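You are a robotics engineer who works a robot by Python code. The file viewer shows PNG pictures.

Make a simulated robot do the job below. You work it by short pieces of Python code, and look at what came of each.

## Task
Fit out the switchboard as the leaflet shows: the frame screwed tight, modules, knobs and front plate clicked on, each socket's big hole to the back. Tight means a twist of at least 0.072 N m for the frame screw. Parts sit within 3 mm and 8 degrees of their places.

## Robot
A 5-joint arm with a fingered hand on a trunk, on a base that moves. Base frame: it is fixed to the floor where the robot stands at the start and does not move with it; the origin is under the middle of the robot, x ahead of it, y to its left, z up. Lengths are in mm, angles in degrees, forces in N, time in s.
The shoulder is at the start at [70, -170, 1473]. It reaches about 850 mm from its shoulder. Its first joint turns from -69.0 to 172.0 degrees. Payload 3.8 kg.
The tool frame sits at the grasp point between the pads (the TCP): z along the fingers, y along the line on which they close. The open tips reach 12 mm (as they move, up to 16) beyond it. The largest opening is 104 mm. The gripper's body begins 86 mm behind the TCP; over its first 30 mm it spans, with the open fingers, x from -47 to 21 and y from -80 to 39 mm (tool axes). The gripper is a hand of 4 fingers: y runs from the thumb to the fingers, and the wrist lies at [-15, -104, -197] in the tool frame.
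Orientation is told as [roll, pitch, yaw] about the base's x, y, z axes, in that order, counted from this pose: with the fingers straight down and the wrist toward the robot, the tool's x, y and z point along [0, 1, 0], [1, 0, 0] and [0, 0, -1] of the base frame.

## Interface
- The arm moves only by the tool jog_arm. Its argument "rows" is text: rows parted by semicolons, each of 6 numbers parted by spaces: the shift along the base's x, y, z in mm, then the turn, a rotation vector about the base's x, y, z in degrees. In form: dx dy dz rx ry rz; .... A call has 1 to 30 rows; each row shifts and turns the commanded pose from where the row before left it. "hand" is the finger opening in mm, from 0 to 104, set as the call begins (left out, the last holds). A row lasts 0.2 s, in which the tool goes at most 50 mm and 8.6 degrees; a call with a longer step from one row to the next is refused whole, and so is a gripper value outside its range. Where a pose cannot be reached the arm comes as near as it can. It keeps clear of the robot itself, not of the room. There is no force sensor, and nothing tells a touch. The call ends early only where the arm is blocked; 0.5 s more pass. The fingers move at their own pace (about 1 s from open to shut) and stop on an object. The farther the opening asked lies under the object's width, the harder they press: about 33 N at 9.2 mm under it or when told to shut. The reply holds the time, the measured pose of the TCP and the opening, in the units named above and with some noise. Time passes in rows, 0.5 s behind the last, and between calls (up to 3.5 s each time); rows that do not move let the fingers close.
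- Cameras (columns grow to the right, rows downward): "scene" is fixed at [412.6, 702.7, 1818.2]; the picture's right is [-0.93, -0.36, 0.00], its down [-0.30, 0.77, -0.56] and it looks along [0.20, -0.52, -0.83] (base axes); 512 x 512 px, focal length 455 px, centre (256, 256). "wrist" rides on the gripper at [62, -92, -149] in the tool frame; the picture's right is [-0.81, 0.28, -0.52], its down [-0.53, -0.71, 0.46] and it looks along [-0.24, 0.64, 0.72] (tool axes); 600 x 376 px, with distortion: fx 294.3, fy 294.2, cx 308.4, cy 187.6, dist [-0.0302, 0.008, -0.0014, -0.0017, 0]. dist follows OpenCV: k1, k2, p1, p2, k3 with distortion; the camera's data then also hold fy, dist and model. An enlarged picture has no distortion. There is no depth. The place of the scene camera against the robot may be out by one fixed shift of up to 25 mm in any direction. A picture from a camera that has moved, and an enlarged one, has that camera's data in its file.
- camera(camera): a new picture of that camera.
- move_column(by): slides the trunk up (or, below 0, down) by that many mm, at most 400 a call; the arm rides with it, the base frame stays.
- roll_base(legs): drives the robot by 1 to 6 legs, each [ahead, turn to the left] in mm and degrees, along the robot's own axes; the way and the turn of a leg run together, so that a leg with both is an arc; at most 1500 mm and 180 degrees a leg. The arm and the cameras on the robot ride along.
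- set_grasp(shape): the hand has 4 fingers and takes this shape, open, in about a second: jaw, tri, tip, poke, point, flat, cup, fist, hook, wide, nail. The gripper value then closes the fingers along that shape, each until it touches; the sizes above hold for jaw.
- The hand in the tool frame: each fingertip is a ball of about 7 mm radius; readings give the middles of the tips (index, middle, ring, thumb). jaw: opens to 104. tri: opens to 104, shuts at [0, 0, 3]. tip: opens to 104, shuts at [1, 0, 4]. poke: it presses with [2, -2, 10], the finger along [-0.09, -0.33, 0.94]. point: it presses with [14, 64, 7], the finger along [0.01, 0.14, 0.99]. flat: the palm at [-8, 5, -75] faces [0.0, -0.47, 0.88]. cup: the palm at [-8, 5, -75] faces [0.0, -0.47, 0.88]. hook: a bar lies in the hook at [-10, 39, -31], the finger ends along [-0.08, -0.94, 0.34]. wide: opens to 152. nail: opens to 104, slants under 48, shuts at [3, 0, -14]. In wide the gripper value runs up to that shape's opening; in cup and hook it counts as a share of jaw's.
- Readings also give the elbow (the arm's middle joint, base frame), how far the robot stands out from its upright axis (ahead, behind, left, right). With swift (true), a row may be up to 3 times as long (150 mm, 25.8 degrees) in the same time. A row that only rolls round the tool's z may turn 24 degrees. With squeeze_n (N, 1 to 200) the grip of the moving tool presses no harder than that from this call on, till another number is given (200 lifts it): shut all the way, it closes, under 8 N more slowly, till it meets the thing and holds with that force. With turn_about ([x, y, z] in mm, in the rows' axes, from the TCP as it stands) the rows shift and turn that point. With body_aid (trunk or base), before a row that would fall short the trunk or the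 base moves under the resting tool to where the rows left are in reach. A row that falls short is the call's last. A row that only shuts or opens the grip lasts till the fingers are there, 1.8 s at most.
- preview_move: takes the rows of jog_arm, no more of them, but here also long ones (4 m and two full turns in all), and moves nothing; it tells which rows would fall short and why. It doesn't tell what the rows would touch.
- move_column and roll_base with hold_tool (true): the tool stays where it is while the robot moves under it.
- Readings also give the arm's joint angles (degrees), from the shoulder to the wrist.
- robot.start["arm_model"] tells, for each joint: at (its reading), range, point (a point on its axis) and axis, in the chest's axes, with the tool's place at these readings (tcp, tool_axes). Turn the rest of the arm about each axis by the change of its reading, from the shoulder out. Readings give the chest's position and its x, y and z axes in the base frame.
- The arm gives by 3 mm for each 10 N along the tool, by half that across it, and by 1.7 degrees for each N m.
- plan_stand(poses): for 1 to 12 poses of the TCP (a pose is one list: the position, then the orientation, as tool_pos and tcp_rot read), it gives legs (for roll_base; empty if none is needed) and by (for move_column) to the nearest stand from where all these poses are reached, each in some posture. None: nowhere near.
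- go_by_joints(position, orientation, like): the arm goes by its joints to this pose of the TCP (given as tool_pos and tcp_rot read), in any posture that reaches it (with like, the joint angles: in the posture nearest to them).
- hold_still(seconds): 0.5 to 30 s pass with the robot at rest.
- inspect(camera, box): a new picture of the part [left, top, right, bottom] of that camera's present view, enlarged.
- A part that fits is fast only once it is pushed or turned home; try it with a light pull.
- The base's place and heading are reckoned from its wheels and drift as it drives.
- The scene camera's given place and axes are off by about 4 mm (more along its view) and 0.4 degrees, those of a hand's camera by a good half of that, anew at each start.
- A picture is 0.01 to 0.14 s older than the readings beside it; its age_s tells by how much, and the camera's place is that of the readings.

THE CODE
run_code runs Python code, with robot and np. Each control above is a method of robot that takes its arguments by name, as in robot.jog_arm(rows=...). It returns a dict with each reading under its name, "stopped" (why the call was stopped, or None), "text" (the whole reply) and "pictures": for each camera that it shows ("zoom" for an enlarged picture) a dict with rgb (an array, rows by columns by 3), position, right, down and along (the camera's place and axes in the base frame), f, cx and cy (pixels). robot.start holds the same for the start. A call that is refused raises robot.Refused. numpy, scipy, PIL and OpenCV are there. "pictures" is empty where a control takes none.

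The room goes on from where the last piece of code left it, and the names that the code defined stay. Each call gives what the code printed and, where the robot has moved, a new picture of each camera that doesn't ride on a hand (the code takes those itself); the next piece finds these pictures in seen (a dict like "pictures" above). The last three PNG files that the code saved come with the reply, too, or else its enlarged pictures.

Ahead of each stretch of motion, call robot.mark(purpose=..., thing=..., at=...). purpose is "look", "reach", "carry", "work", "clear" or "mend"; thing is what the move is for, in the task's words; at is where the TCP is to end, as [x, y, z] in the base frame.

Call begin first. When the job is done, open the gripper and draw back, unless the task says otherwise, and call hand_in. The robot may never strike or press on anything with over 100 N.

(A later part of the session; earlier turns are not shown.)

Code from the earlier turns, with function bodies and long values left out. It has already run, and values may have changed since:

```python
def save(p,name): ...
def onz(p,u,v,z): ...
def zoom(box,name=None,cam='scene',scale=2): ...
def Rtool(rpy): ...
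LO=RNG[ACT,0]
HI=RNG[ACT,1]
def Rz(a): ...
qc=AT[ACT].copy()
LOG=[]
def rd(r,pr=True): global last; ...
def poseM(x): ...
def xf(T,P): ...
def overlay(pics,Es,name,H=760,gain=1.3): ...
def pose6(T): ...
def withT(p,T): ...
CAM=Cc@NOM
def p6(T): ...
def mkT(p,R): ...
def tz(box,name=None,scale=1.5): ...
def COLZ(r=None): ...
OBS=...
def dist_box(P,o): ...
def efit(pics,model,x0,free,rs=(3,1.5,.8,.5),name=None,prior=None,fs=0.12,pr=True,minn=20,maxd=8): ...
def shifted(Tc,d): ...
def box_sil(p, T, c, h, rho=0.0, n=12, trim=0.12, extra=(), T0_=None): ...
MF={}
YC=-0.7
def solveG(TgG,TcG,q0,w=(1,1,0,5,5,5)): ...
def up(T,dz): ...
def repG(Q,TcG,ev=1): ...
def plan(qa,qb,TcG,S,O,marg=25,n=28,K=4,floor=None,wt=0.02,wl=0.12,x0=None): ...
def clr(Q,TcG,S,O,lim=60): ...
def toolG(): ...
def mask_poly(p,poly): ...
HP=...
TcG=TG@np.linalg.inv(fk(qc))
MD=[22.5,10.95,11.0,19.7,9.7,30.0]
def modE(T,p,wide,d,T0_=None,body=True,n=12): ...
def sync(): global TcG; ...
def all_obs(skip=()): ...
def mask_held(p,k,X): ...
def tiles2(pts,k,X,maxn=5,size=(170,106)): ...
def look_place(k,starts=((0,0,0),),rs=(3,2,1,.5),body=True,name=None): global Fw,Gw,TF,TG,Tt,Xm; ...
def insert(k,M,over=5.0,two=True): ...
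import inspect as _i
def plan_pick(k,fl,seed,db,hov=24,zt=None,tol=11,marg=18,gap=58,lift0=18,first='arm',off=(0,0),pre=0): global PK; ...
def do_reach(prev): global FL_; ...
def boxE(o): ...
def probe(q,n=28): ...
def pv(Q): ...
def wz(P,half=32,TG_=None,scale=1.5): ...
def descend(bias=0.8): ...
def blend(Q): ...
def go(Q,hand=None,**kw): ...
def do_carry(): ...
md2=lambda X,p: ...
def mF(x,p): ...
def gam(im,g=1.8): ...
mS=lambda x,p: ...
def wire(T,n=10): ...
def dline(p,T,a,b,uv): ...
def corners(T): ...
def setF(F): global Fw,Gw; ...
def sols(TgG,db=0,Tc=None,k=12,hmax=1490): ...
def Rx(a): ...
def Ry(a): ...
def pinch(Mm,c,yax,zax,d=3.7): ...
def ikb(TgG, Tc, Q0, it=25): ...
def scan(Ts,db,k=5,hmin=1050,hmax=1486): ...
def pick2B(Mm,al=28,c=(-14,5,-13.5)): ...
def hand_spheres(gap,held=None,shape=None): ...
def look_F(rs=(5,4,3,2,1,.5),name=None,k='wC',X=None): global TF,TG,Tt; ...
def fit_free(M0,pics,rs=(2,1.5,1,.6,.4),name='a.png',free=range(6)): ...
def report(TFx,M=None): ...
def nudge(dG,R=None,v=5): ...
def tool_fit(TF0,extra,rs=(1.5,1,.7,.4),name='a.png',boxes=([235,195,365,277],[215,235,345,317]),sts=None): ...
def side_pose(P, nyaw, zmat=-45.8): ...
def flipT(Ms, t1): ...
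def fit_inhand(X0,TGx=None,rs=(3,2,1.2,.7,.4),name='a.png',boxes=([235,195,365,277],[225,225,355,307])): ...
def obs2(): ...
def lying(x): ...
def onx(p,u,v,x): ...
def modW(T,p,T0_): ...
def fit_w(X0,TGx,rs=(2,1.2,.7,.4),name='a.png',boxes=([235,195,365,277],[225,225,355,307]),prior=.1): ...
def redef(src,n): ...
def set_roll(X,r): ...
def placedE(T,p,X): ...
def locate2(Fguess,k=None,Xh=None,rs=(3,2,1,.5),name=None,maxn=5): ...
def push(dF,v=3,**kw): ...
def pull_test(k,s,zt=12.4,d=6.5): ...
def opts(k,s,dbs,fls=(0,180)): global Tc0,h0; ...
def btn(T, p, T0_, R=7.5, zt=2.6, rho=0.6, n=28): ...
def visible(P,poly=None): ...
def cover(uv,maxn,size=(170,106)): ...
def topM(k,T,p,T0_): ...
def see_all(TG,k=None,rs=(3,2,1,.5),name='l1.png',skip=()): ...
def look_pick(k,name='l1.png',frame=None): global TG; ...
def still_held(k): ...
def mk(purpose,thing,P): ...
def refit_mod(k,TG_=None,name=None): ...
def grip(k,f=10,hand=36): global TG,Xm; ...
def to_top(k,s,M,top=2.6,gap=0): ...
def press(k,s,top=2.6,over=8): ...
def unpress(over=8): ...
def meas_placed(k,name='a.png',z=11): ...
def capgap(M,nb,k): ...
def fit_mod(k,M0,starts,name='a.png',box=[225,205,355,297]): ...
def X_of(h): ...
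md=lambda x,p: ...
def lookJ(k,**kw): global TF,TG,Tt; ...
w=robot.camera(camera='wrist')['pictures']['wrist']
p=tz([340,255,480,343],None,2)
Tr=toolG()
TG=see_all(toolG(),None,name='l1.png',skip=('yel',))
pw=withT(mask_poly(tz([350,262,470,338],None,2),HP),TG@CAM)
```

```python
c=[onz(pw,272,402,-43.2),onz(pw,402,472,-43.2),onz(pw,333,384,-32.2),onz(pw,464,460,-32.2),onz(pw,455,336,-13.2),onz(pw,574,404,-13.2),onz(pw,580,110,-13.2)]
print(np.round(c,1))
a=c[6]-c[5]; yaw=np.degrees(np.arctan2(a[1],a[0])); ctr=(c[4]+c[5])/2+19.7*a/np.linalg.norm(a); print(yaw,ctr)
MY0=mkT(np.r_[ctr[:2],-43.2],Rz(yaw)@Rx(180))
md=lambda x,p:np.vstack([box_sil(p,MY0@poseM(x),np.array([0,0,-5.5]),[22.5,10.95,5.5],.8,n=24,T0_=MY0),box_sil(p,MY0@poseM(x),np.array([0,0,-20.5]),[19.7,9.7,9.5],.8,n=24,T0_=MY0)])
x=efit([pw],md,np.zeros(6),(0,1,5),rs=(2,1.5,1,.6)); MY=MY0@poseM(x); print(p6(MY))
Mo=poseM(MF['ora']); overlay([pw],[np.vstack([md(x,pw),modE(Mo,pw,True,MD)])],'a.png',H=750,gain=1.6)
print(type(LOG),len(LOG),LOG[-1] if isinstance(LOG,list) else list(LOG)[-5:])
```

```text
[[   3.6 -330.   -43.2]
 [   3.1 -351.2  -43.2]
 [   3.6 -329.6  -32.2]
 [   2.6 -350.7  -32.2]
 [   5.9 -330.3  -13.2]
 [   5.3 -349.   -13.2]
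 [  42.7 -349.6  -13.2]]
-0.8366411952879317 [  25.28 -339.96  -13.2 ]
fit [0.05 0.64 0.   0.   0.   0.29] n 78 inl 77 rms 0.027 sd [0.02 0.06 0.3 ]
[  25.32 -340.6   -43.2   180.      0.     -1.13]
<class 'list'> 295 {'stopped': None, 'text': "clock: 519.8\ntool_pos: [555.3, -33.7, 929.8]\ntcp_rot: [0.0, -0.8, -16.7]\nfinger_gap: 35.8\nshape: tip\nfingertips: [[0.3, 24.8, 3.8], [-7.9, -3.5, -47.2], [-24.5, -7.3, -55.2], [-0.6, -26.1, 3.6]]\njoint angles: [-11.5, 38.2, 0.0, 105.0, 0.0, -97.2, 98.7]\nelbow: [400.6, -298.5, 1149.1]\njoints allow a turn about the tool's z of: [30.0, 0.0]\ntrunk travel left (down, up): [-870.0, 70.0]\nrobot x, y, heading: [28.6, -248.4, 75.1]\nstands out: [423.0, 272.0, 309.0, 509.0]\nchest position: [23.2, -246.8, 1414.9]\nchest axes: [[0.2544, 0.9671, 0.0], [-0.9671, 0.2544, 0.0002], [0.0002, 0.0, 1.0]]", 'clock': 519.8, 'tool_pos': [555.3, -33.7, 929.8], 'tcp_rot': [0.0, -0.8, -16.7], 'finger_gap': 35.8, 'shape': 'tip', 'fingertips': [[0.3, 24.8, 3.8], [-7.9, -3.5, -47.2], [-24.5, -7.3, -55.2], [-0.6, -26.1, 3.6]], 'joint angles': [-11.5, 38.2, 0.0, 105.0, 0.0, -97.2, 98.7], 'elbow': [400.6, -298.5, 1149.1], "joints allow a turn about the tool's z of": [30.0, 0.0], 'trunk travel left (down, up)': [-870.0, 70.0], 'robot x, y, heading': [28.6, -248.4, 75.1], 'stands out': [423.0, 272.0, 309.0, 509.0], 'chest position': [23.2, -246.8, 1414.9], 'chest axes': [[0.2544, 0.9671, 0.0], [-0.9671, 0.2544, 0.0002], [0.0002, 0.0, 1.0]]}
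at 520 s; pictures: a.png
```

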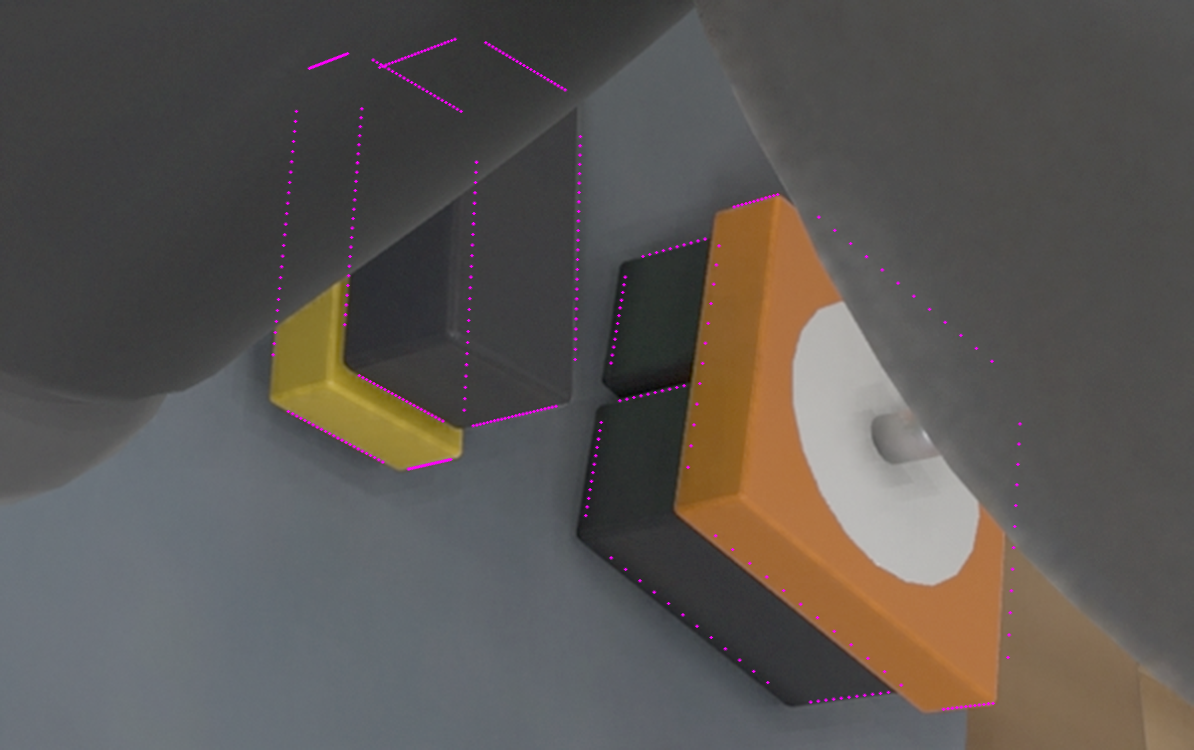

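```python
for r in LOG[-175:]:
    f=np.array(r['fingertips'])
    if r['shape']=='tip' and 33<r['finger_gap']<44: print(r['clock'],r['tool_pos'],r['tcp_rot'],r['finger_gap'],f[0],f[3],round(float(np.linalg.norm(f[0]-f[3])),1),f[1],r['chest position'][2])
```

```text
316.9 [633.1, 45.6, 965.3] [-0.1, -11.7, 104.0] 40.6 [-0.4 28.1  3.8] [ -0.3 -29.4   3.9] 57.5 [ -8.9  -3.5 -47.7] 1397.8
318.2 [633.9, 46.6, 907.0] [0.1, -11.8, 104.2] 40.6 [-0.4 28.1  3.8] [ -0.3 -29.4   3.9] 57.5 [ -8.9  -3.5 -47.7] 1338.0
318.7 [632.2, 44.9, 903.6] [-0.4, -11.5, 103.7] 40.6 [-0.4 28.1  3.8] [ -0.3 -29.4   3.9] 57.5 [ -8.9  -3.5 -47.7] 1338.0
319.7 [631.7, 44.4, 875.5] [-0.4, -11.3, 103.6] 40.6 [-0.4 28.1  3.8] [ -0.3 -29.4   3.9] 57.5 [ -8.9  -3.5 -47.7] 1309.4
320.4 [634.2, 44.6, 873.9] [-1.2, -11.4, 103.3] 40.5 [-0.4 28.1  3.8] [ -0.3 -29.4   3.9] 57.5 [ -8.9  -3.5 -47.7] 1309.3
337.0 [552.8, -92.1, 823.0] [38.7, -0.4, 36.5] 39.6 [ 0.3 27.   4.1] [  0.1 -27.9   3.8] 54.9 [ -9.3  -4.4 -53.5] 1425.5
338.1 [553.6, -92.2, 854.2] [38.6, -0.5, 36.5] 39.1 [ 1.2 24.9  3.3] [  0.1 -27.9   3.8] 52.8 [ -9.2  -2.6 -58.2] 1457.0
342.5 [543.0, -93.6, 882.4] [-47.3, 1.4, 137.1] 39.0 [ 1.2 24.9  3.3] [  0.1 -27.9   3.8] 52.8 [ -9.2  -2.6 -58.2] 1457.0
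343.5 [542.8, -93.3, 852.5] [-47.3, 1.6, 137.0] 39.0 [ 1.2 24.9  3.3] [  0.1 -27.9   3.8] 52.8 [ -9.2  -2.6 -58.2] 1428.9
344.3 [541.3, -94.1, 838.1] [-47.3, 1.4, 137.0] 39.0 [ 0.  26.3  4.5] [ -0.1 -27.4   2.5] 53.7 [ -9.2  -2.6 -58.2] 1412.6
359.5 [669.1, 106.4, 866.1] [0.3, 0.9, -17.2] 42.2 [ 0.1 26.4  3. ] [  0.1 -29.6   3.4] 56.0 [ -7.8  -4.  -51.8] 1386.4
360.5 [668.3, 107.2, 873.0] [0.1, 0.5, -17.3] 36.6 [ 0.5 22.1  2.9] [  0.3 -24.3   3.5] 46.4 [ -7.4  -2.7 -54.3] 1386.5
367.1 [545.6, -89.9, 840.4] [-0.4, -0.2, -43.4] 38.7 [-0.2 26.8  3.7] [  0.  -28.5   3.6] 55.3 [ -7.8  -4.  -51.5] 1451.4
368.1 [546.1, -90.4, 864.1] [-0.4, -0.3, -43.4] 38.9 [-0.2 26.8  3.7] [  0.  -28.5   3.6] 55.3 [ -7.3  -2.9 -57.8] 1473.3
370.7 [657.1, 76.7, 964.4] [-0.6, -1.8, -16.6] 38.9 [-0.2 26.8  3.7] [  0.  -28.5   3.6] 55.3 [ -7.3  -2.9 -57.8] 1473.4
372.0 [657.4, 76.2, 901.1] [-0.6, -1.7, -16.5] 38.9 [-0.2 26.8  3.7] [  0.  -28.5   3.6] 55.3 [ -7.3  -2.9 -57.8] 1410.2
373.2 [658.3, 74.9, 889.4] [-0.9, -0.9, -17.0] 38.9 [-0.2 26.8  3.7] [  0.  -28.5   3.6] 55.3 [ -7.3  -2.9 -57.8] 1410.2
374.3 [657.4, 74.5, 879.7] [-0.5, -0.5, -17.0] 39.0 [-0.2 26.8  3.7] [  0.  -28.5   3.6] 55.3 [ -7.3  -2.9 -57.8] 1410.2
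375.0 [657.2, 75.0, 872.9] [-0.4, -0.4, -17.0] 39.9 [-0.2 26.8  3.7] [ -1.6 -27.3   1.9] 54.1 [ -7.9  -2.6 -58.7] 1404.5
375.6 [657.2, 75.1, 872.7] [-0.4, -0.4, -17.0] 39.9 [-0.2 26.8  3.7] [ -1.6 -27.3   1.9] 54.1 [ -7.9  -2.6 -58.7] 1404.5
376.4 [657.1, 75.2, 869.1] [-0.2, -0.7, -17.1] 40.2 [-0.2 26.8  3.7] [ -0.8 -26.9   2. ] 53.7 [ -7.9  -2.6 -58.7] 1393.4
377.4 [657.4, 76.4, 864.3] [0.1, -0.4, -16.9] 36.3 [ 2.1 23.6  2.7] [ -0.2 -24.6   2.3] 48.3 [ -7.9  -2.6 -58.7] 1393.8
387.0 [657.5, 74.3, 867.3] [0.2, -0.7, -17.3] 41.1 [ 0.3 26.2  4. ] [  0.3 -28.    1.7] 54.2 [ -8.2  -3.6 -49.5] 1393.1
388.1 [656.6, 75.5, 873.6] [-0.2, -1.3, -17.3] 36.0 [ 1.1 22.9  3.5] [ -0.4 -23.7   3.2] 46.6 [ -7.7  -2.8 -54.6] 1393.2
398.1 [412.7, -226.6, 839.7] [0.2, 0.3, 68.9] 38.6 [-0.8 26.4  4.3] [ -0.6 -28.5   3.5] 54.9 [ -7.5  -3.7 -51.8] 1455.5
399.2 [413.5, -226.1, 870.3] [0.3, 0.3, 68.9] 39.6 [-0.8 26.4  4.3] [ -0.6 -28.5   3.5] 54.9 [ -7.9  -2.9 -58.3] 1485.1
402.9 [617.6, -71.6, 958.1] [-0.1, -0.8, -16.6] 37.3 [-0.8 26.4  4.3] [  0.2 -27.1   3. ] 53.5 [ -7.7  -3.6 -46.7] 1485.1
404.3 [650.8, 54.9, 958.9] [0.0, -0.9, -16.6] 37.3 [-0.8 26.4  4.3] [  0.2 -27.1   3. ] 53.5 [ -7.7  -3.6 -46.7] 1484.9
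405.5 [650.3, 56.6, 903.1] [-0.1, -0.9, -16.4] 37.3 [-0.8 26.4  4.3] [  0.2 -27.1   3. ] 53.5 [ -7.7  -3.6 -46.7] 1429.4
413.6 [611.6, -90.3, 836.2] [-0.1, -0.5, 25.6] 41.4 [-0.2 26.5  3.8] [  0.2 -28.9   2.2] 55.4 [ -8.8  -3.  -50.7] 1464.7
414.6 [611.8, -90.4, 858.4] [0.0, -0.7, 25.4] 39.5 [ 1.1 25.2  3.6] [  0.2 -28.9   2.2] 54.1 [ -8.4  -3.4 -58.9] 1484.0
415.9 [610.6, -90.9, 873.0] [-0.1, -0.9, 25.5] 39.5 [ 1.1 25.2  3.6] [  0.2 -28.9   2.2] 54.1 [ -7.4  -2.6 -58.1] 1484.0
417.3 [621.1, -51.0, 874.1] [-0.2, -0.9, 25.5] 39.5 [ 1.1 25.2  3.6] [  0.2 -28.9   2.2] 54.1 [ -7.4  -2.6 -58.1] 1484.2
419.6 [649.3, 53.4, 976.6] [-0.9, -1.8, -17.4] 39.5 [ 1.1 25.2  3.6] [  0.2 -28.9   2.2] 54.1 [ -7.4  -2.6 -58.1] 1484.2
421.1 [648.8, 54.2, 895.6] [-0.9, -1.9, -17.3] 39.5 [ 1.1 25.2  3.6] [  0.2 -28.9   2.2] 54.1 [ -7.4  -2.6 -58.1] 1400.9
422.0 [649.9, 53.3, 887.0] [-0.1, -1.7, -16.1] 39.5 [ 1.1 25.2  3.6] [  0.2 -28.9   2.2] 54.1 [ -7.4  -2.6 -58.1] 1400.9
422.9 [651.7, 54.0, 879.5] [0.0, -1.1, -16.2] 39.5 [ 1.1 25.2  3.6] [  0.2 -28.9   2.2] 54.1 [ -7.4  -2.6 -58.1] 1400.9
423.8 [651.1, 53.6, 868.5] [-0.2, -0.5, -16.1] 39.9 [ 1.1 25.2  3.6] [  0.2 -28.9   2.2] 54.1 [ -7.4  -2.6 -58.1] 1400.9
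440.5 [650.7, 53.0, 868.7] [0.2, -0.3, -17.0] 41.3 [ 0.1 27.5  4.1] [ -0.8 -28.6   3.2] 56.1 [ -9.   -2.7 -51.9] 1401.1
441.6 [651.1, 54.1, 874.7] [0.1, -0.9, -17.1] 35.6 [ 1.4 22.7  3.2] [ -0.1 -23.7   1.5] 46.5 [ -8.8  -2.9 -55.1] 1401.1
448.8 [592.6, -230.0, 837.3] [0.0, -0.3, -20.0] 40.0 [ 1.5 24.8  3.6] [  0.1 -29.3   2.9] 54.1 [ -7.8  -3.9 -52. ] 1437.6
449.9 [592.5, -228.3, 881.4] [0.0, -0.2, -20.1] 39.9 [-0.5 25.4  4.8] [  0.1 -29.3   2.9] 54.7 [ -8.9  -2.7 -57.9] 1484.5
452.7 [642.1, 32.2, 954.3] [-0.8, -1.5, -18.0] 39.9 [-0.5 25.4  4.8] [  0.1 -29.3   2.9] 54.7 [ -8.9  -2.7 -57.9] 1484.5
453.9 [642.3, 32.1, 902.7] [-0.8, -1.3, -18.0] 39.9 [-0.5 25.4  4.8] [  0.1 -29.3   2.9] 54.7 [ -8.9  -2.7 -57.9] 1435.0
455.0 [644.4, 31.9, 886.4] [-0.2, -0.5, -16.6] 39.9 [-0.5 25.4  4.8] [  0.1 -29.3   2.9] 54.7 [ -8.9  -2.7 -57.9] 1435.0
455.9 [644.1, 33.0, 876.3] [-0.2, -0.6, -16.6] 37.4 [-0.6 23.1  2.8] [  0.2 -28.    3. ] 51.1 [ -8.6  -1.7 -58.9] 1424.6
456.8 [644.0, 31.6, 877.0] [0.5, -0.8, -15.4] 37.5 [-0.2 24.   3.7] [  0.2 -28.    3. ] 52.0 [ -9.5  -2.8 -55.4] 1424.7
457.9 [643.4, 31.9, 871.1] [0.3, -0.2, -15.4] 38.2 [-0.9 24.8  3.3] [  0.  -28.8   3.4] 53.6 [ -8.4  -3.1 -54.1] 1424.6
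470.5 [642.7, 33.1, 867.3] [0.2, 0.2, -16.8] 39.4 [-0.3 26.9  4.6] [ -0.2 -28.4   2.6] 55.3 [ -9.   -3.8 -53. ] 1424.9
471.6 [643.3, 33.0, 874.4] [0.0, -0.5, -16.9] 35.3 [ 1.3 21.3  3.6] [  0.3 -23.    1.3] 44.4 [ -9.2  -2.9 -56.1] 1424.9
482.7 [475.5, -263.3, 837.0] [0.4, 0.1, -57.2] 39.1 [-0.2 26.1  4.5] [  0.4 -28.8   3.1] 54.9 [ -8.8  -4.  -51.6] 1472.8
483.5 [474.4, -263.4, 850.1] [0.4, 0.0, -57.2] 39.1 [-0.2 26.1  4.5] [  0.7 -28.2   2.4] 54.3 [ -9.   -2.9 -58.1] 1484.9
487.3 [603.0, 146.9, 1004.8] [0.8, -0.8, -15.9] 38.8 [-0.2 26.1  4.5] [ -1.  -28.5   3.5] 54.6 [ -9.   -2.9 -58.1] 1484.8
488.8 [619.3, 203.3, 1005.8] [0.8, -0.8, -15.9] 39.1 [-0.2 26.1  4.5] [ -1.  -28.5   3.5] 54.6 [ -9.   -2.9 -58.1] 1485.6
490.6 [619.1, 204.1, 903.3] [0.9, -0.8, -15.9] 39.1 [-0.2 26.1  4.5] [ -1.  -28.5   3.5] 54.6 [ -9.   -2.9 -58.1] 1383.4
491.9 [622.8, 205.3, 885.3] [0.5, 0.5, -16.9] 38.9 [-0.2 26.1  4.5] [ -1.  -28.5   3.5] 54.6 [ -9.   -2.9 -58.1] 1383.4
492.7 [622.0, 205.1, 876.6] [0.5, 0.1, -16.9] 38.9 [-0.2 26.1  4.5] [ -1.  -28.9   2.2] 55.1 [ -9.   -2.9 -58.1] 1371.9
493.5 [622.4, 203.9, 867.4] [0.7, 0.7, -16.8] 39.0 [-0.2 26.1  4.5] [ -0.9 -28.8   3.1] 54.9 [ -9.   -2.9 -58.1] 1373.5
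505.0 [619.5, 204.4, 868.0] [-0.1, 1.1, -16.8] 41.2 [ 0.5 27.3  4. ] [  0.4 -29.5   3.2] 56.8 [ -7.8  -3.1 -50.6] 1372.0
506.1 [620.3, 202.8, 874.8] [0.2, 0.5, -17.0] 35.0 [-0.7 22.3  2.8] [  1.  -22.9   2.6] 45.2 [ -8.2  -4.7 -55.2] 1372.1
516.2 [510.8, -219.0, 836.0] [-0.2, 0.0, -16.6] 39.0 [-0.6 25.7  4.3] [  0.  -28.4   3.4] 54.1 [ -7.7  -3.7 -53.3] 1373.6
517.3 [510.6, -219.4, 882.2] [-0.1, -0.2, -16.6] 39.0 [-0.6 25.7  4.3] [  0.  -28.4   3.4] 54.1 [ -8.1  -3.5 -58. ] 1414.9
519.8 [555.3, -33.7, 929.8] [0.0, -0.8, -16.7] 35.8 [ 0.3 24.8  3.8] [ -0.6 -26.1   3.6] 50.9 [ -7.9  -3.5 -47.2] 1414.9
at 520 s; pictures: none, as the robot has not moved
```

```python
print(OBS, LO, HI, COLZ())
```

```text
        if k in('blu','ora'): O[k+'_s']=([m[0],m[1],-10],[3,3,5],0)
    return O

{'block': ([193.6, -350, -10], [35, 95, 36], -9.4), 'yellow': ([188, -392, 128], [21, 21, 53], -13), 'chuck': ([180, -390, 62], [22, 12, 18], -9.4), 'red': ([200.7, -308, 92], [15, 15, 60], 0), 'box': ([0, 0, -20], [80, 120, 20], 0), 'leaf': ([215, 0, 30], [22, 215, 80], 0), 'leaf2': ([270, 0, 130], [35, 215, 110], 0), 'table': ([100, 0, -100], [285, 505, 54], 0)} [ -66.  -23.    2. -115. -172.] [170. 147. 144. 115. 172.] 1418.0
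at 520 s; pictures: none, as the robot has not moved
```

```python
sync(); Tc0=TcG.copy(); h0=COLZ()
O=all_obs(skip=('yel',)); O['blu']=([MF['blu'][0],MF['blu'][1],-30.7],[22.5,22.2,15],MF['blu'][5]); O['ora']=([MF['ora'][0],MF['ora'][1],-30.7],[22.5,22.2,15],MF['ora'][5])
def distT(T,S,O): W=xf(T,S[:,:3]); return {k:float((dist_box(W,o)-S[:,3]).min()) for k,o in O.items()}
def pinchW(P,yaw,tilt,d=3.7):
    R=Rz(yaw)@Rx(tilt)@Rtool([0,0,0]); return mkT(np.array(P,float)-R@np.array([0,-YC,d]),R)
print(YC)
dbs=np.arange(-150,451,30)
for yaw0,gap,zc in((0,52,-21),(180,52,-21),(90,32,-22),(-90,32,-22)):
    for tilt in(-60,-50,-40,-30,30,40,50):
        T=pinchW(np.r_[MY[:2,3],zc],yaw0-1.1,tilt); D=distT(T,hand_spheres(gap),O); j=min(D,key=D.get)
        res=[(db,)+tuple(a[0] for a in scan([T],db,k=8)) for db in dbs]; ok=[r for r in res if r[3]>=2]
        b=max(ok,key=lambda r:r[3]) if ok else None
        print(yaw0,tilt,j,round(D[j],1),'|',(f'db {ok[0][0]}..{ok[-1][0]} best {b[0]} q {b[1].round(0)} h {b[2]:.0f} m {b[3]:.0f}' if ok else '-'))
```

```text
-0.7
0 -60 blu -2.1 | db 150..420 best 270 q [-43.  38.  80. -94.  80.] h 1398 m 21
0 -50 blu 0.1 | db 60..390 best 210 q [-38.  38.  79. -90.  83.] h 1427 m 25
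0 -40 blu 1.9 | db -30..360 best 150 q [-33.  37.  79. -85.  86.] h 1449 m 30
0 -30 blu 4.0 | db -120..300 best 90 q [-29.  37.  79. -80.  90.] h 1462 m 35
0 30 blu 8.1 | -
0 40 ora 0.7 | -
0 50 ora -8.5 | -
180 -60 blu 9.2 | db -150..150 best -150 q [-45.  71.  64.  65. -23.] h 1254 m 21
180 -50 blu 9.2 | db -150..60 best -150 q [-49.  78.  67.  60. -15.] h 1257 m 17
180 -40 blu 9.1 | db -150..-30 best -150 q [-54.  85.  69.  57.  -6.] h 1258 m 12
180 -30 yellow -4.0 | db -150..-90 best -150 q [-59.  92.  70.  57.   3.] h 1255 m 7
180 30 blu 5.2 | -
180 40 blu 2.4 | -
180 50 blu -3.2 | -
90 -60 ora 4.2 | -
90 -50 ora 5.0 | -
90 -40 blu 6.1 | -
90 -30 blu 6.2 | -
90 30 blu 0.6 | db -150..150 best -150 q [-51.  85.  68.  46. 104.] h 1247 m 15
90 40 yellow -19.0 | db -150..120 best -150 q [-48.  85.  61.  60. 111.] h 1206 m 18
90 50 yellow -33.3 | db -150..150 best -150 q [-44.  85.  55.  72. 120.] h 1159 m 22
-90 -60 block -22.9 | -
-90 -50 block -22.1 | -
-90 -40 blu -2.7 | -
-90 -30 blu -0.5 | -
-90 30 blu 3.2 | -
-90 40 blu 3.2 | db 0..360 best 270 q [ -47.   31.   77.  -76. -152.] h 1452 m 19
-90 50 blu 3.3 | db 90..270 best 210 q [ -51.   38.   99.  -98. -143.] h 1360 m 15
at 520 s; pictures: none, as the robot has not moved
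```

```python
for r in LOG:
    if 336<r['clock']<345: print(r['clock'],r['tcp_rot'],r['joint angles'],r['robot x, y, heading'])
yaws=np.arange(-180,180,15)
for tilt in(40,-47):
    print('tilt',tilt)
    Ts=[pinchW([-25,-255,-35],y,tilt) for y in yaws]; R_={db:scan(Ts,db,k=8) for db in(0,60,120,180,240)}
    for i,y in enumerate(yaws):
        s=' | '.join('%d: %s h%d m%d'%(db,R_[db][0][i].round(0).astype(int),R_[db][1][i],R_[db][2][i]) for db in R_ if R_[db][2][i]>=2)
        if s: print(y,s)
```

```text
337.0 [38.7, -0.4, 36.5] [-38.8, 41.6, 0.0, 58.1, 0.0, 32.7, 93.8] [42.5, -161.5, 75.2]
338.1 [38.6, -0.5, 36.5] [-39.0, 41.7, 0.0, 58.2, 0.0, 32.7, 94.0] [42.5, -161.5, 75.2]
342.5 [-47.3, 1.4, 137.1] [-49.3, 45.5, 0.0, 74.0, 0.0, 35.8, -28.1] [42.5, -161.4, 75.2]
343.5 [-47.3, 1.6, 137.0] [-49.2, 45.3, 0.0, 73.9, 0.0, 35.7, -28.2] [42.5, -161.4, 75.2]
344.3 [-47.3, 1.4, 137.0] [-49.3, 45.3, 0.0, 73.9, 0.0, 35.8, -28.2] [42.5, -161.5, 75.1]
tilt 40
-120 0: [  18   25   42 -110 -155] h1401 m5 | 60: [  16   23   28  -94 -154] h1462 m18
-105 120: [ -11   26   71 -106 -158] h1430 m8 | 180: [ -16   24   65  -96 -155] h1467 m16
-90 180: [ -34   32  101 -109 -159] h1365 m5 | 240: [ -42   32  100 -102 -155] h1379 m13
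-75 180: [ -49   42  121 -112 -159] h1289 m3 | 240: [ -60   44  123 -105 -151] h1287 m5
45 0: [-34  43  62  23  99] h1421 m31 | 60: [-34  38  50  35  95] h1449 m32 | 120: [-34  36  39  46  92] h1462 m32 | 180: [-33  34  26  58  90] h1461 m24 | 240: [-33  33  14  71  89] h1443 m11
60 0: [-44  56  71  30 103] h1354 m21 | 60: [-46  51  63  38  97] h1380 m20 | 120: [-47  46  55  47  93] h1395 m19 | 180: [-48  43  47  56  90] h1399 m18 | 240: [-49  41  37  66  87] h1393 m17
75 0: [-50  67  72  40 103] h1305 m15 | 60: [-53  62  67  46  97] h1328 m13 | 120: [-55  57  62  53  92] h1342 m11 | 180: [-57  53  55  60  88] h1346 m8 | 240: [-59  50  48  69  84] h1341 m6
90 0: [-54  77  70  52 101] h1262 m11 | 60: [-58  72  67  56  94] h1285 m8 | 120: [-61  67  64  61  89] h1299 m4
105 0: [-58  86  68  63  97] h1223 m8 | 60: [-62  81  67  65  90] h1249 m3
120 0: [-62  95  65  74  91] h1190 m4
tilt -47
-180 0: [-57  73  76  53 -23] h1293 m8 | 60: [-62  68  73  58 -29] h1310 m4
-165 0: [-62  82  73  65 -27] h1258 m3
-45 0: [  31   32   22 -109   86] h1361 m5 | 60: [ 31  32   6 -94  87] h1412 m4
-30 60: [  10   31   48 -110   82] h1399 m4 | 120: [  7  29  36 -96  85] h1457 m18
-15 180: [ -16   31   71 -103   83] h1430 m12 | 240: [-21  30  66 -94  86] h1461 m21
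0 180: [ -31   39   99 -112   80] h1348 m3 | 240: [ -39   38   98 -104   85] h1370 m10
15 240: [ -55   49  119 -107   88] h1293 m7
30 180: [ -58   61  132 -112   85] h1234 m3
45 120: [ -59   73  139 -111   83] h1196 m4
60 0: [ -37   70  138 -107   56] h1156 m5 | 60: [ -63   87  141 -104   86] h1180 m3
135 0: [-35  37  67  25 -24] h1442 m31 | 60: [-35  34  56  36 -28] h1470 m31 | 120: [-35  31  45  47 -31] h1485 m30 | 240: [-35  28  22  71 -34] h1475 m19
150 0: [-46  51  77  30 -21] h1376 m20 | 60: [-48  46  70  39 -26] h1399 m18 | 120: [-50  42  63  48 -29] h1412 m16 | 180: [-52  39  55  57 -33] h1416 m14 | 240: [-53  37  47  66 -35] h1410 m12
165 0: [-52  62  78  41 -21] h1331 m13 | 60: [-56  57  74  48 -26] h1350 m10 | 120: [-59  53  69  54 -31] h1359 m7 | 180: [-62  50  63  62 -35] h1360 m4
at 520 s; pictures: none, as the robot has not moved
```

```python
yaws=np.arange(-45,91,7.5); tilts=(-45,-35,-20,0,10,20,30,40)
for P in([-55,-380],[-30,-280],[5,-240]):
  for db in(60,140,220):
    print('P',P,'db',db,'   yaws',yaws[::2])
    for t in tilts:
        Q_,h_,m_=scan([pinchW(P+[-30],y,t) for y in yaws],db,k=6); ok=m_>=3
        print('  t',t,(f'yaw {yaws[ok].min()}..{yaws[ok].max()}  h {h_[ok][0]:.0f}..{h_[ok][-1]:.0f} q {Q_[ok][0].round(0)} {Q_[ok][-1].round(0)}' if ok.any() else '-'))
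```

```text
P [-55, -380] db 60    yaws [-45. -30. -15.   0.  15.  30.  45.  60.  75.  90.]
  t -45 yaw -22.5..-15.0  h 1481..1430 q [-11.  27.  58. -97.  89.] [ -21.   30.   79. -106.   87.]
  t -35 yaw -15.0..22.5  h 1458..1275 q [-25.  29.  80. -96.  95.] [ -59.   56.  132. -104.   96.]
  t -20 yaw -15.0..7.5  h 1460..1349 q [-35.  31.  90. -85. 109.] [-56.  48. 119. -88. 110.]
  t 0 yaw -37.5..90.0  h 1480..1469 q [-37.  30.  88. -77. 139.] [-53.  41.  72.  18.  40.]
  t 10 yaw -45.0..90.0  h 1422..1426 q [-46.  34. 103. -84. 157.] [-60.  49.  75.  26.  54.]
  t 20 yaw 67.5..82.5  h 1462..1411 q [-51.  40.  62.  30.  69.] [-60.  50.  71.  34.  66.]
  t 30 yaw 60.0..82.5  h 1454..1377 q [-48.  38.  54.  41.  79.] [-62.  53.  68.  46.  75.]
  t 40 yaw 45.0..82.5  h 1483..1341 q [-33.  31.  26.  58.  87.] [-62.  56.  63.  59.  83.]
P [-55, -380] db 140    yaws [-45. -30. -15.   0.  15.  30.  45.  60.  75.  90.]
  t -45 yaw -15.0..7.5  h 1465..1315 q [-28.  28.  74. -95.  91.] [ -54.   44.  119. -108.   92.]
  t -35 yaw -15.0..7.5  h 1480..1332 q [-33.  29.  78. -86.  99.] [-61.  46. 120. -97. 103.]
  t -20 yaw -15.0..-7.5  h 1458..1406 q [-46.  32.  92. -78. 115.] [-56.  39. 106. -81. 117.]
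  t 0 yaw -37.5..90.0  h 1467..1484 q [-50.  31.  92. -70. 146.] [-54.  35.  58.  32.  35.]
  t 10 yaw -45.0..90.0  h 1392..1434 q [-62.  39. 110. -77. 168.] [-62.  43.  65.  37.  48.]
  t 20 yaw 67.5..82.5  h 1467..1414 q [-51.  35.  49.  44.  64.] [-62.  44.  61.  45.  61.]
  t 30 yaw 52.5..75.0  h 1480..1396 q [-40.  31.  27.  58.  76.] [-60.  44.  55.  55.  72.]
  t 40 yaw 45.0..75.0  h 1455..1355 q [-32.  30.   9.  75.  86.] [-62.  46.  51.  67.  80.]
P [-55, -380] db 220    yaws [-45. -30. -15.   0.  15.  30.  45.  60.  75.  90.]
  t -45 yaw -15.0..0.0  h 1481..1357 q [-36.  27.  71. -85.  94.] [-59.  39. 108. -97.  98.]
  t -35 yaw -15.0..-7.5  h 1484..1419 q [-42.  28.  77. -77. 103.] [-55.  34.  97. -84. 105.]
  t -20 yaw -15.0..-15.0  h 1429..1429 q [-61.  35.  98. -71. 124.] [-61.  35.  98. -71. 124.]
  t 0 yaw 90.0..90.0  h 1480..1480 q [-54.  32.  44.  47.  31.] [-54.  32.  44.  47.  31.]
  t 10 yaw 75.0..82.5  h 1478..1451 q [-50.  31.  37.  52.  48.] [-57.  35.  46.  50.  46.]
  t 20 yaw 60.0..75.0  h 1474..1425 q [-43.  29.  20.  63.  64.] [-58.  36.  43.  58.  59.]
  t 30 yaw 52.5..75.0  h 1441..1376 q [-40.  30.   9.  76.  75.] [-62.  40.  43.  68.  68.]
  t 40 yaw 52.5..67.5  h 1391..1352 q [-42.  32.   8.  87.  84.] [-58.  39.  33.  81.  79.]
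P [-30, -280] db 60    yaws [-45. -30. -15.   0.  15.  30.  45.  60.  75.  90.]
  t -45 yaw -37.5..52.5  h 1458..1195 q [ 19.  29.  20. -92.  88.] [ -59.   79.  141. -107.   84.]
  t -35 yaw -22.5..45.0  h 1454..1246 q [ -4.  29.  62. -99.  91.] [-56.  70. 133. -96.  86.]
  t -20 yaw -22.5..37.5  h 1483..1298 q [-12.  29.  69. -87. 103.] [-60.  70. 125. -79. 104.]
  t 0 yaw -30.0..90.0  h 1460..1418 q [-25.  32.  86. -82. 128.] [-53.  54.  84.   6.  53.]
  t 10 yaw -45.0..90.0  h 1442..1390 q [-27.  32.  91. -87. 147.] [-57.  61.  82.  17.  66.]
  t 20 yaw -45.0..90.0  h 1357..1364 q [-38.  41. 112. -95. 161.] [-59.  65.  78.  30.  75.]
  t 30 yaw 52.5..90.0  h 1454..1334 q [-41.  41.  61.  26.  87.] [-60.  68.  72.  44.  84.]
  t 40 yaw -45.0..90.0  h 1206..1300 q [ -58.   65.  139. -110. -163.] [-59.  69.  67.  57.  92.]
P [-30, -280] db 140    yaws [-45. -30. -15.   0.  15.  30.  45.  60.  75.  90.]
  t -45 yaw -22.5..30.0  h 1474..1241 q [ -7.  29.  53. -96.  86.] [ -55.   60.  132. -112.   84.]
  t -35 yaw -15.0..30.0  h 1466..1276 q [-19.  30.  73. -93.  92.] [-61.  63. 130. -98.  96.]
  t -20 yaw -15.0..15.0  h 1480..1347 q [-28.  31.  80. -81. 105.] [-56.  53. 117. -83. 107.]
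  t 0 yaw -30.0..90.0  h 1470..1455 q [-37.  33.  88. -74. 134.] [-53.  45.  72.  18.  44.]
  t 10 yaw -45.0..90.0  h 1452..1416 q [-39.  33.  93. -79. 153.] [-59.  53.  74.  27.  57.]
  t 20 yaw 60.0..90.0  h 1478..1382 q [-45.  38.  56.  29.  73.] [-62.  58.  71.  38.  68.]
  t 30 yaw 52.5..82.5  h 1474..1367 q [-41.  37.  46.  40.  82.] [-60.  56.  65.  48.  79.]
  t 40 yaw 45.0..82.5  h 1471..1331 q [-33.  34.  30.  55.  90.] [-60.  59.  60.  61.  87.]
P [-30, -280] db 220    yaws [-45. -30. -15.   0.  15.  30.  45.  60.  75.  90.]
  t -45 yaw -15.0..15.0  h 1473..1300 q [-23.  29.  67. -92.  88.] [ -57.   50.  121. -106.   91.]
  t -35 yaw -7.5..15.0  h 1447..1320 q [-37.  33.  86. -88.  95.] [-63.  52. 120. -94. 102.]
  t -20 yaw -7.5..0.0  h 1440..1393 q [-48.  37.  95. -76. 112.] [-57.  44. 107. -78. 114.]
  t 0 yaw -30.0..90.0  h 1453..1473 q [-51.  36.  94. -68. 142.] [-53.  39.  59.  31.  38.]
  t 10 yaw -45.0..90.0  h 1436..1426 q [-53.  36.  98. -72. 161.] [-61.  46.  64.  38.  51.]
  t 20 yaw 67.5..82.5  h 1457..1407 q [-51.  39.  49.  43.  68.] [-61.  47.  60.  46.  64.]
  t 30 yaw 52.5..75.0  h 1471..1389 q [-40.  34.  30.  56.  79.] [-59.  47.  53.  56.  75.]
  t 40 yaw 45.0..75.0  h 1450..1348 q [-33.  32.  13.  71.  89.] [-60.  49.  49.  69.  83.]
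P [5, -240] db 60    yaws [-45. -30. -15.   0.  15.  30.  45.  60.  75.  90.]
  t -45 yaw -45.0..60.0  h 1394..1216 q [ 31.  35.  10. -96.  85.] [-62.  87. 132. -94.  87.]
  t -35 yaw -37.5..52.5  h 1456..1261 q [ 21.  31.  22. -87.  91.] [-54.  73. 125. -84.  82.]
  t -20 yaw -22.5..45.0  h 1476..1318 q [ -3.  31.  59. -85.  99.] [-53.  67. 115. -67.  92.]
  t 0 yaw -30.0..90.0  h 1477..1387 q [-15.  32.  73. -77. 122.] [-53.  63.  84.   7.  62.]
  t 10 yaw -45.0..90.0  h 1460..1364 q [-17.  32.  77. -82. 141.] [-56.  68.  79.  20.  73.]
  t 20 yaw -45.0..90.0  h 1384..1338 q [-29.  39.  99. -90. 154.] [-57.  71.  74.  33.  82.]
  t 30 yaw 45.0..90.0  h 1452..1306 q [-36.  43.  58.  20.  93.] [-57.  73.  68.  47.  90.]
  t 40 yaw -37.5..90.0  h 1230..1269 q [ -58.   70.  130.  -97. -165.] [-56.  74.  62.  61.  98.]
P [5, -240] db 140    yaws [-45. -30. -15.   0.  15.  30.  45.  60.  75.  90.]
  t -45 yaw -37.5..37.5  h 1458..1251 q [ 21.  32.   8. -83.  84.] [ -53.   64.  127. -103.   80.]
  t -35 yaw -15.0..37.5  h 1462..1287 q [-11.  32.  64. -91.  87.] [-58.  66. 123. -89.  91.]
  t -20 yaw -7.5..30.0  h 1465..1330 q [-25.  35.  79. -79.  98.] [-62.  66. 116. -72. 108.]
  t 0 yaw -22.5..90.0  h 1474..1428 q [-32.  35.  82. -69. 126.] [-53.  52.  74.  17.  52.]
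  t 10 yaw -45.0..90.0  h 1485..1395 q [-27.  32.  77. -73. 147.] [-58.  59.  72.  28.  64.]
  t 20 yaw -45.0..90.0  h 1394..1363 q [-42.  42. 102. -82. 164.] [-60.  63.  68.  40.  74.]
  t 30 yaw 45.0..90.0  h 1482..1327 q [-34.  37.  41.  36.  88.] [-61.  66.  63.  54.  82.]
  t 40 yaw 37.5..90.0  h 1480..1288 q [-25.  34.  22.  52.  94.] [-60.  68.  57.  67.  90.]
P [5, -240] db 220    yaws [-45. -30. -15.   0.  15.  30.  45.  60.  75.  90.]
  t -45 yaw -15.0..22.5  h 1469..1300 q [-15.  32.  59. -90.  83.] [ -54.   54.  118. -101.   86.]
  t -35 yaw -7.5..22.5  h 1464..1325 q [-27.  34.  74. -84.  90.] [-60.  57. 116. -88.  97.]
  t -20 yaw -7.5..7.5  h 1477..1401 q [-36.  35.  80. -71. 104.] [-53.  47. 102. -73. 107.]
  t 0 yaw -22.5..90.0  h 1463..1452 q [-45.  38.  87. -63. 134.] [-53.  45.  62.  29.  45.]
  t 10 yaw -37.5..90.0  h 1446..1411 q [-47.  38.  92. -68. 154.] [-59.  52.  63.  37.  57.]
  t 20 yaw 60.0..90.0  h 1465..1372 q [-45.  40.  46.  39.  75.] [-62.  57.  61.  49.  67.]
  t 30 yaw 45.0..82.5  h 1481..1352 q [-33.  35.  24.  52.  85.] [-60.  56.  54.  59.  78.]
  t 40 yaw 45.0..82.5  h 1440..1310 q [-34.  37.  20.  65.  93.] [-61.  58.  49.  72.  86.]
at 520 s; pictures: none, as the robot has not moved
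```

```python
def one(T,db,seed):
    q,e=solveG(T,shifted(Tc0,db),np.array(seed,float)); ok=np.abs(e[[0,1,3,4,5]]).max()<.05
    return '%s h%d m%d'%(q.round(0).astype(int),h0+e[2],min((q-LO).min(),(HI-q).min())) if ok else '-'
for db in(40,80,120):
    print('== db',db,'pick',one(pinchW([25.3,-342,-19.5],-1.1,-40),db,[-20,35,70,-90,86]))
    for P in([-20,-270],[-5,-235]):
        print(' P',P)
        for y in(-40,-30,-20,-10):
            print('  yaw',y,' | '.join(one(pinchW(P+[-24],y,t),db,[-35,35,95,-85,150]) for t in(10,15,20,25)),'|| pick2',one(pinchW([P[0]+8,P[1]+15,-35],y,-45),db,[0,30,50,-95,88]))
        for y in(45,52,60):
            print('  up yaw',y,one(pinchW(P+[-23],y,45),db,[-35,40,50,35,95]),'| vertical',one(pinchW(P+[-21],y,0),db,[-40,50,90,-30,80]))
```

```text
== db 40 pick [-20  39  82 -98  78] h1407 m17
 P [-20, -270]
  yaw -40 [-25  34  92 -87 142] h1432 m27 | [-30  38 102 -90 148] h1395 m23 | [-36  42 110 -93 156] h1357 m16 | [-41  47 118 -96 164] h1319 m8 || pick2 [  24   32   23 -100   86] h1405 m14
  yaw -30 [-31  38 100 -85 138] h1408 m30 | [-37  43 108 -86 146] h1374 m26 | [-43  48 116 -88 155] h1339 m16 | [-49  56 123 -90 166] h1302 m5 || pick2 [  12   33   49 -111   82] h1383 m3
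  yaw -20 [-37  43 105 -81 135] h1388 m28 | [-44  49 113 -81 145] h1355 m22 | [-51  57 120 -82 159] h1319 m13 | - || pick2 -
  yaw -10 [-44  49 110 -76 135] h1368 m22 | [-53  59 118 -75 150] h1332 m13 | - | - || pick2 -
  up yaw 45 [-33  39  48  41  99] h1444 m32 | vertical -
  up yaw 52 [-39  45  55  41 100] h1409 m26 | vertical [-1 25  9 20 44] h1605 m7
  up yaw 60 [-45  51  60  45 101] h1375 m21 | vertical [-29  33  61  -4  53] h1532 m37
 P [-5, -235]
  yaw -40 [-18  34  86 -87 138] h1432 m27 | [-23  37  96 -90 144] h1398 m25 | [-28  41 104 -93 151] h1363 m21 | [-33  45 112 -95 158] h1327 m14 || pick2 [  25   35   32 -111   83] h1352 m4
  yaw -30 [-24  37  93 -84 134] h1413 m30 | [-29  41 101 -86 141] h1383 m29 | [-34  45 109 -87 148] h1350 m23 | [-40  51 116 -88 158] h1316 m14 || pick2 -
  yaw -20 [-29  41  98 -80 130] h1399 m35 | [-35  45 105 -80 138] h1371 m31 | [-41  52 113 -80 148] h1338 m23 | [-49  61 119 -81 162] h1302 m10 || pick2 -
  yaw -10 [-35  45 102 -74 127] h1387 m31 | [-41  51 109 -73 137] h1357 m24 | [-51  62 116 -73 153] h1319 m15 | - || pick2 -
  up yaw 45 [-33  43  53  36 103] h1423 m32 | vertical -
  up yaw 52 [-39  49  59  38 104] h1389 m27 | vertical [-14  29  43  -2  52] h1567 m41
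  up yaw 60 [-43  55  62  42 105] h1356 m22 | vertical [-41  48  86 -19  70] h1436 m25
== db 80 pick [-25  38  80 -93  81] h1428 m22
 P [-20, -270]
  yaw -40 [-31  34  93 -83 145] h1443 m27 | [-37  39 103 -86 153] h1402 m19 | [-43  44 112 -89 161] h1361 m10 | - || pick2 [ 24  31  13 -91  86] h1435 m10
  yaw -30 [-38  39 101 -81 143] h1412 m28 | [-45  45 110 -83 152] h1374 m20 | [-52  53 119 -85 164] h1333 m8 | - || pick2 [  10   31   40 -101   84] h1429 m13
  yaw -20 [-45  46 109 -78 142] h1384 m20 | [-54  54 117 -79 155] h1344 m12 | - | - || pick2 [  -2   33   66 -111   79] h1386 m3
  yaw -10 [-55  56 116 -74 146] h1352 m10 | - | - | - || pick2 -
  up yaw 45 [-33  38  40  48  97] h1453 m32 | vertical -
  up yaw 52 [-40  43  49  48  98] h1419 m26 | vertical -
  up yaw 60 [-45  49  55  50  99] h1385 m20 | vertical [-23  29  42  10  48] h1574 m40
 P [-5, -235]
  yaw -40 [-24  34  86 -83 141] h1448 m30 | [-30  38  97 -86 148] h1411 m24 | [-35  42 106 -89 156] h1373 m16 | [-41  48 114 -92 164] h1334 m7 || pick2 [ 25  33  21 -99  84] h1398 m15
  yaw -30 [-30  38  95 -80 138] h1424 m34 | [-36  42 103 -82 146] h1389 m26 | [-43  48 112 -84 155] h1352 m16 | [-50  56 119 -86 167] h1315 m5 || pick2 [  12   34   46 -109   80] h1385 m6
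  yaw -20 [-37  43 101 -77 135] h1402 m29 | [-43  49 109 -77 145] h1368 m22 | [-52  58 117 -78 159] h1329 m12 | - || pick2 -
  yaw -10 [-44  49 106 -72 135] h1380 m22 | [-53  59 114 -72 150] h1341 m12 | - | - || pick2 -
  up yaw 45 [-33  41  46  43 100] h1437 m32 | vertical -
  up yaw 52 [-39  46  53  44 102] h1403 m26 | vertical [-8 27 22 13 48] h1595 m20
  up yaw 60 [-44  52  57  47 102] h1369 m21 | vertical [-32  37  66  -5  57] h1511 m33
== db 120 pick [-30  37  79 -88  84] h1443 m27
 P [-20, -270]
  yaw -40 [-37  35  94 -79 149] h1447 m23 | [-44  40 105 -83 158] h1402 m14 | [-52  47 115 -86 168] h1356 m3 | - || pick2 [ 24  31   4 -82  86] h1456 m1
  yaw -30 [-45  41 104 -78 148] h1409 m20 | [-54  49 114 -80 160] h1364 m12 | - | - || pick2 [  8  30  33 -92  85] h1463 m22
  yaw -20 [-55  51 113 -76 151] h1370 m10 | - | - | - || pick2 [  -5   32   60 -103   82] h1426 m11
  yaw -10 - | - | - | - || pick2 [ -14   36   81 -111   78] h1376 m4
  up yaw 45 [-33  36  32  56  96] h1455 m30 | vertical -
  up yaw 52 [-40  41  42  55  96] h1424 m25 | vertical -
  up yaw 60 [-46  47  49  56  96] h1390 m19 | vertical [-20  27  29  21  45] h1589 m26
 P [-5, -235]
  yaw -40 [-30  34  87 -79 144] h1458 m27 | [-36  39  98 -82 152] h1417 m19 | [-43  44 108 -85 161] h1375 m10 | - || pick2 [ 25  33  11 -90  85] h1428 m9
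  yaw -30 [-37  39  97 -77 142] h1427 m28 | [-44  45 106 -79 152] h1388 m20 | [-52  53 115 -81 164] h1346 m8 | - || pick2 [ 11  32  37 -99  82] h1428 m16
  yaw -20 [-45  46 104 -74 142] h1397 m21 | [-54  54 113 -75 155] h1355 m12 | - | - || pick2 [  -1   34   61 -108   79] h1394 m7
  yaw -10 [-55  56 112 -70 146] h1362 m10 | - | - | - || pick2 -
  up yaw 45 [-33  39  38  50  98] h1444 m32 | vertical -
  up yaw 52 [-40  44  46  51  99] h1412 m26 | vertical [-6 26 11 23 47] h1599 m9
  up yaw 60 [-45  50  52  53 100] h1378 m20 | vertical [-27  32  48   8  51] h1556 m39
at 520 s; pictures: none, as the robot has not moved
```

```python
for P in([-20,-270],[5,-225],[-50,-230]):
    print('P',P)
    for y in(35,42,50,60,70,80,90):
        s=[]
        for db in(-60,0,50,100,150):
            a=scan([pinchW(P+[-21],y,0),pinchW(P+[-21],y+180,0)],db,k=10); s+=['%d%s %s h%d m%d'%(db,'f' if i else '',a[0][i].round(0).astype(int),a[1][i],a[2][i]) for i in(0,1) if a[2][i]>=3]
        print(' yaw',y,'up@100',one(pinchW(P+[-23],y,42),100,[-40,45,50,45,95]),'|| V',' | '.join(s))
```

```text
P [-20, -270]
 yaw 35 up@100 [-19  30  14  55  92] h1505 m12 || V -60 [-27  42  93 -50  79] h1418 m38
 yaw 42 up@100 [-30  34  32  49  94] h1478 m30 || V -60 [-26  39  86 -40  71] h1444 m40
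 yaw 50 up@100 [-39  40  45  47  95] h1441 m27 || V -60 [-57  83 112 -45 116] h1309 m9
 yaw 60 up@100 [-46  47  54  49  95] h1397 m19 || V -60 [-52  75 107 -35  98] h1329 m14 | 0 [-39  46  87 -21  67] h1443 m26
 yaw 70 up@100 [-52  54  59  53  95] h1360 m14 || V -60 [-51  73 102 -25  88] h1338 m14 | 0 [-46  55  92 -16  69] h1409 m19 | 50 [-42  44  78  -5  58] h1469 m23
 yaw 80 up@100 [-56  61  61  58  93] h1328 m9 || V -60 [-52  74  99 -15  81] h1340 m14 | 0 [-50  60  92  -9  67] h1393 m15 | 50 [-49  51  84  -1  58] h1435 m17 | 100 [-48  45  74   8  52] h1469 m18
 yaw 90 up@100 [-60  68  62  64  91] h1300 m5 || V -60 [-53  77  96  -6  76] h1337 m12 | 0 [-53  65  91  -1  65] h1381 m12 | 50 [-53  57  85   5  57] h1413 m12 | 100 [-53  51  79  12  50] h1440 m12 | 150 [-53  46  71  19  45] h1460 m12
P [5, -225]
 yaw 35 up@100 [-22  34  27  45  96] h1490 m24 || V -60 [-12  35  71 -41  67] h1467 m53 | 0 [-27  42  85 -43  79] h1441 m39
 yaw 42 up@100 [-31  39  41  42  98] h1456 m35 || V 0 [-23  38  75 -31  69] h1476 m42
 yaw 50 up@100 [-38  45  50  42 100] h1417 m27 || V 0 [-54  75 105 -39 107] h1332 m12
 yaw 60 up@100 [-45  53  56  46 101] h1375 m21 || V -60 [-57  92 104 -31 116] h1295 m8 | 0 [-50  70 100 -28  93] h1349 m15 | 50 [-42  51  86 -19  73] h1427 m23
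 yaw 70 up@100 [-50  60  59  52 100] h1339 m16 || V -60 [-54  87 100 -22 103] h1301 m11 | 0 [-50  70  96 -19  85] h1354 m15 | 50 [-47  57  88 -12  72] h1407 m18 | 100 [-44  47  77  -2  61] h1458 m22
 yaw 80 up@100 [-53  66  59  59  99] h1306 m12 || V -60 [-53  86  96 -12  93] h1304 m12 | 0 [-52  72  93  -9  79] h1352 m14 | 50 [-50  62  87  -4  69] h1393 m15 | 100 [-49  54  80   3  61] h1431 m16 | 150 [-48  47  71  11  54] h1461 m17
 yaw 90 up@100 [-57  72  59  65  97] h1275 m9 || V -60 [-53  86  93  -2  86] h1303 m12 | 0 [-53  75  90   0  74] h1347 m12 | 50 [-53  66  86   4  66] h1380 m12 | 100 [-53  59  81  10  58] h1410 m12 | 150 [-53  53  74  16  52] h1435 m12
P [-50, -230]
 yaw 35 up@100 [-17  27  19  49  89] h1527 m16 || V -60 [-22  39  98 -59  74] h1394 m44 | 0 [-37  49 109 -60  89] h1366 m28
 yaw 42 up@100 [-29  32  41  40  91] h1492 m36 || V -60 [-21  37  91 -49  67] h1423 m44 | 0 [-39  51 108 -53  86] h1369 m26
 yaw 50 up@100 [-39  39  55  37  94] h1447 m27 || V 0 [-39  49 104 -44  78] h1386 m26
 yaw 60 up@100 [-46  47  64  39  95] h1401 m19 || V -60 [-58  93 115 -42 117] h1283 m8 | 0 [-47  61 108 -38  83] h1358 m19
 yaw 70 up@100 [-52  55  68  44  95] h1364 m14 || V -60 [-54  86 111 -33 102] h1294 m12 | 0 [-49  63 105 -28  78] h1359 m17 | 50 [-43  46  91 -17  61] h1435 m22
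 yaw 80 up@100 [-56  62  70  49  95] h1333 m10 || V -60 [-53  84 107 -23  92] h1302 m13 | 0 [-51  67 103 -19  74] h1356 m14 | 50 [-49  55  95 -12  62] h1406 m16 | 100 [-48  46  85  -3  53] h1452 m18
 yaw 90 up@100 [-59  69  71  55  93] h1306 m6 || V -60 [-53  85 104 -13  84] h1304 m12 | 0 [-53  71 100 -10  70] h1351 m12 | 50 [-53  61  95  -5  60] h1389 m12 | 100 [-53  53  89   2  52] h1424 m12 | 150 [-53  47  81   9  46] h1452 m12
at 520 s; pictures: none, as the robot has not moved
```

```python
def obsY():
    O=all_obs(skip=('yel',))
    for j in('blu','ora'): O[j]=([MF[j][0],MF[j][1],-30.7],[22.5,22.2,15],MF[j][5])
    return O
O=obsY(); O['yel']=([MY[0,3],MY[1,3],-29.5],[22.5,11,16.3],-1.1)
Tp1=pinchW([25.3,-342,-19.7],-1.1,-40); sync(); db=100
q1,e=solveG(Tp1,shifted(TcG,db),np.array([-28,37,79,-90,83.])); print(q1,e,COLZ()+e[2])
pre=e[2]+30; TcU=up(shifted(TcG,db),pre); S=hand_spheres(50)
Qb=plan(qc,q1,TcU,S,O,marg=22); repG(Qb,TcU,10); clr(Qb,TcU,S,O,40); print('pre',pre)
print({j:round(v,1) for j,v in distT(Tp1,S,O).items() if v<25})
```

```text
[-27.27  37.67  79.76 -90.22  82.51] [-0.   -0.   18.19  0.   -0.   -0.  ] 1436.188152428068
[-12.  38. 105. -97.  99.] [-42. -70. 123.] [ 0.1 -0.6 -2.8]
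[-11.  38. 105. -96.  97.] [-43. -65. 123.] [ 0.1 -0.3 -1.1]
[-11.  38. 106. -96.  96.] [-45. -60. 129.] [ 0.6 -0.5  0.4]
[-11.  39. 106. -95.  95.] [-46. -55. 132.] [ 1.  -0.6  2. ]
[-11.  38. 106. -93.  94.] [-46. -51. 128.] [ 1.3 -0.3  3.6]
[-13.  39. 106. -93.  94.] [-45. -60. 126.] [ 0.7 -0.7  4.2]
[-17.  40. 106. -94.  95.] [-34. -98. 114.] [-4.1 -1.9  3.4]
[-22.  40.  98. -94.  91.] [  -6. -185.   69.] [-17.9  -2.3   1.8]
[-27.  38.  80. -90.  83.] [  25. -340.   13.] [-40.   -0.   -1.1]
[-27.  38.  80. -90.  83.] [  25. -340.   13.] [-40.   -0.   -1.1]
{'blu': 21, 'blu_s': 15, 'yel': 16}
pre 48.18815242806784
{'table': 17.2, 'blu': 3.4, 'blu_s': 14.5, 'yel': 0.8}
at 520 s; pictures: none, as the robot has not moved
```

```python
Qb=plan(qc,q1,TcU,S,O,marg=22,wt=0); repG(Qb,TcU,10); clr(Qb,TcU,S,O,40)
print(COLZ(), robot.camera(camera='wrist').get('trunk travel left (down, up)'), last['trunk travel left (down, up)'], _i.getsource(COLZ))
```

```text
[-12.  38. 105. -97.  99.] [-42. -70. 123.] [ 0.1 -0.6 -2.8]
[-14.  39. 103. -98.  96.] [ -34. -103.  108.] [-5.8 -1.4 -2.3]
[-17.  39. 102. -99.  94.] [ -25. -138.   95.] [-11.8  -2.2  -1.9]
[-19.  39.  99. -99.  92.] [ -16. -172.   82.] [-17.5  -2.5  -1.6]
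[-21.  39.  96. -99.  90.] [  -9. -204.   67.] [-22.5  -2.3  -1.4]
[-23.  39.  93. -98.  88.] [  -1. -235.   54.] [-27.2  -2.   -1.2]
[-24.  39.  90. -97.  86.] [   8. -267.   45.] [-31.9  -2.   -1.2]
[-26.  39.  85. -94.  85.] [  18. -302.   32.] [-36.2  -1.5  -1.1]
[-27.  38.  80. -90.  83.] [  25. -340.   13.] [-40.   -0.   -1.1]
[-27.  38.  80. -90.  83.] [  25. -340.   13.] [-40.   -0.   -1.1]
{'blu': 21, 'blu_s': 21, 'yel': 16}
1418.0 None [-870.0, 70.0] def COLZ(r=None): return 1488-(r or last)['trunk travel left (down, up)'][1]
at 520 s; pictures: none, as the robot has not moved
```

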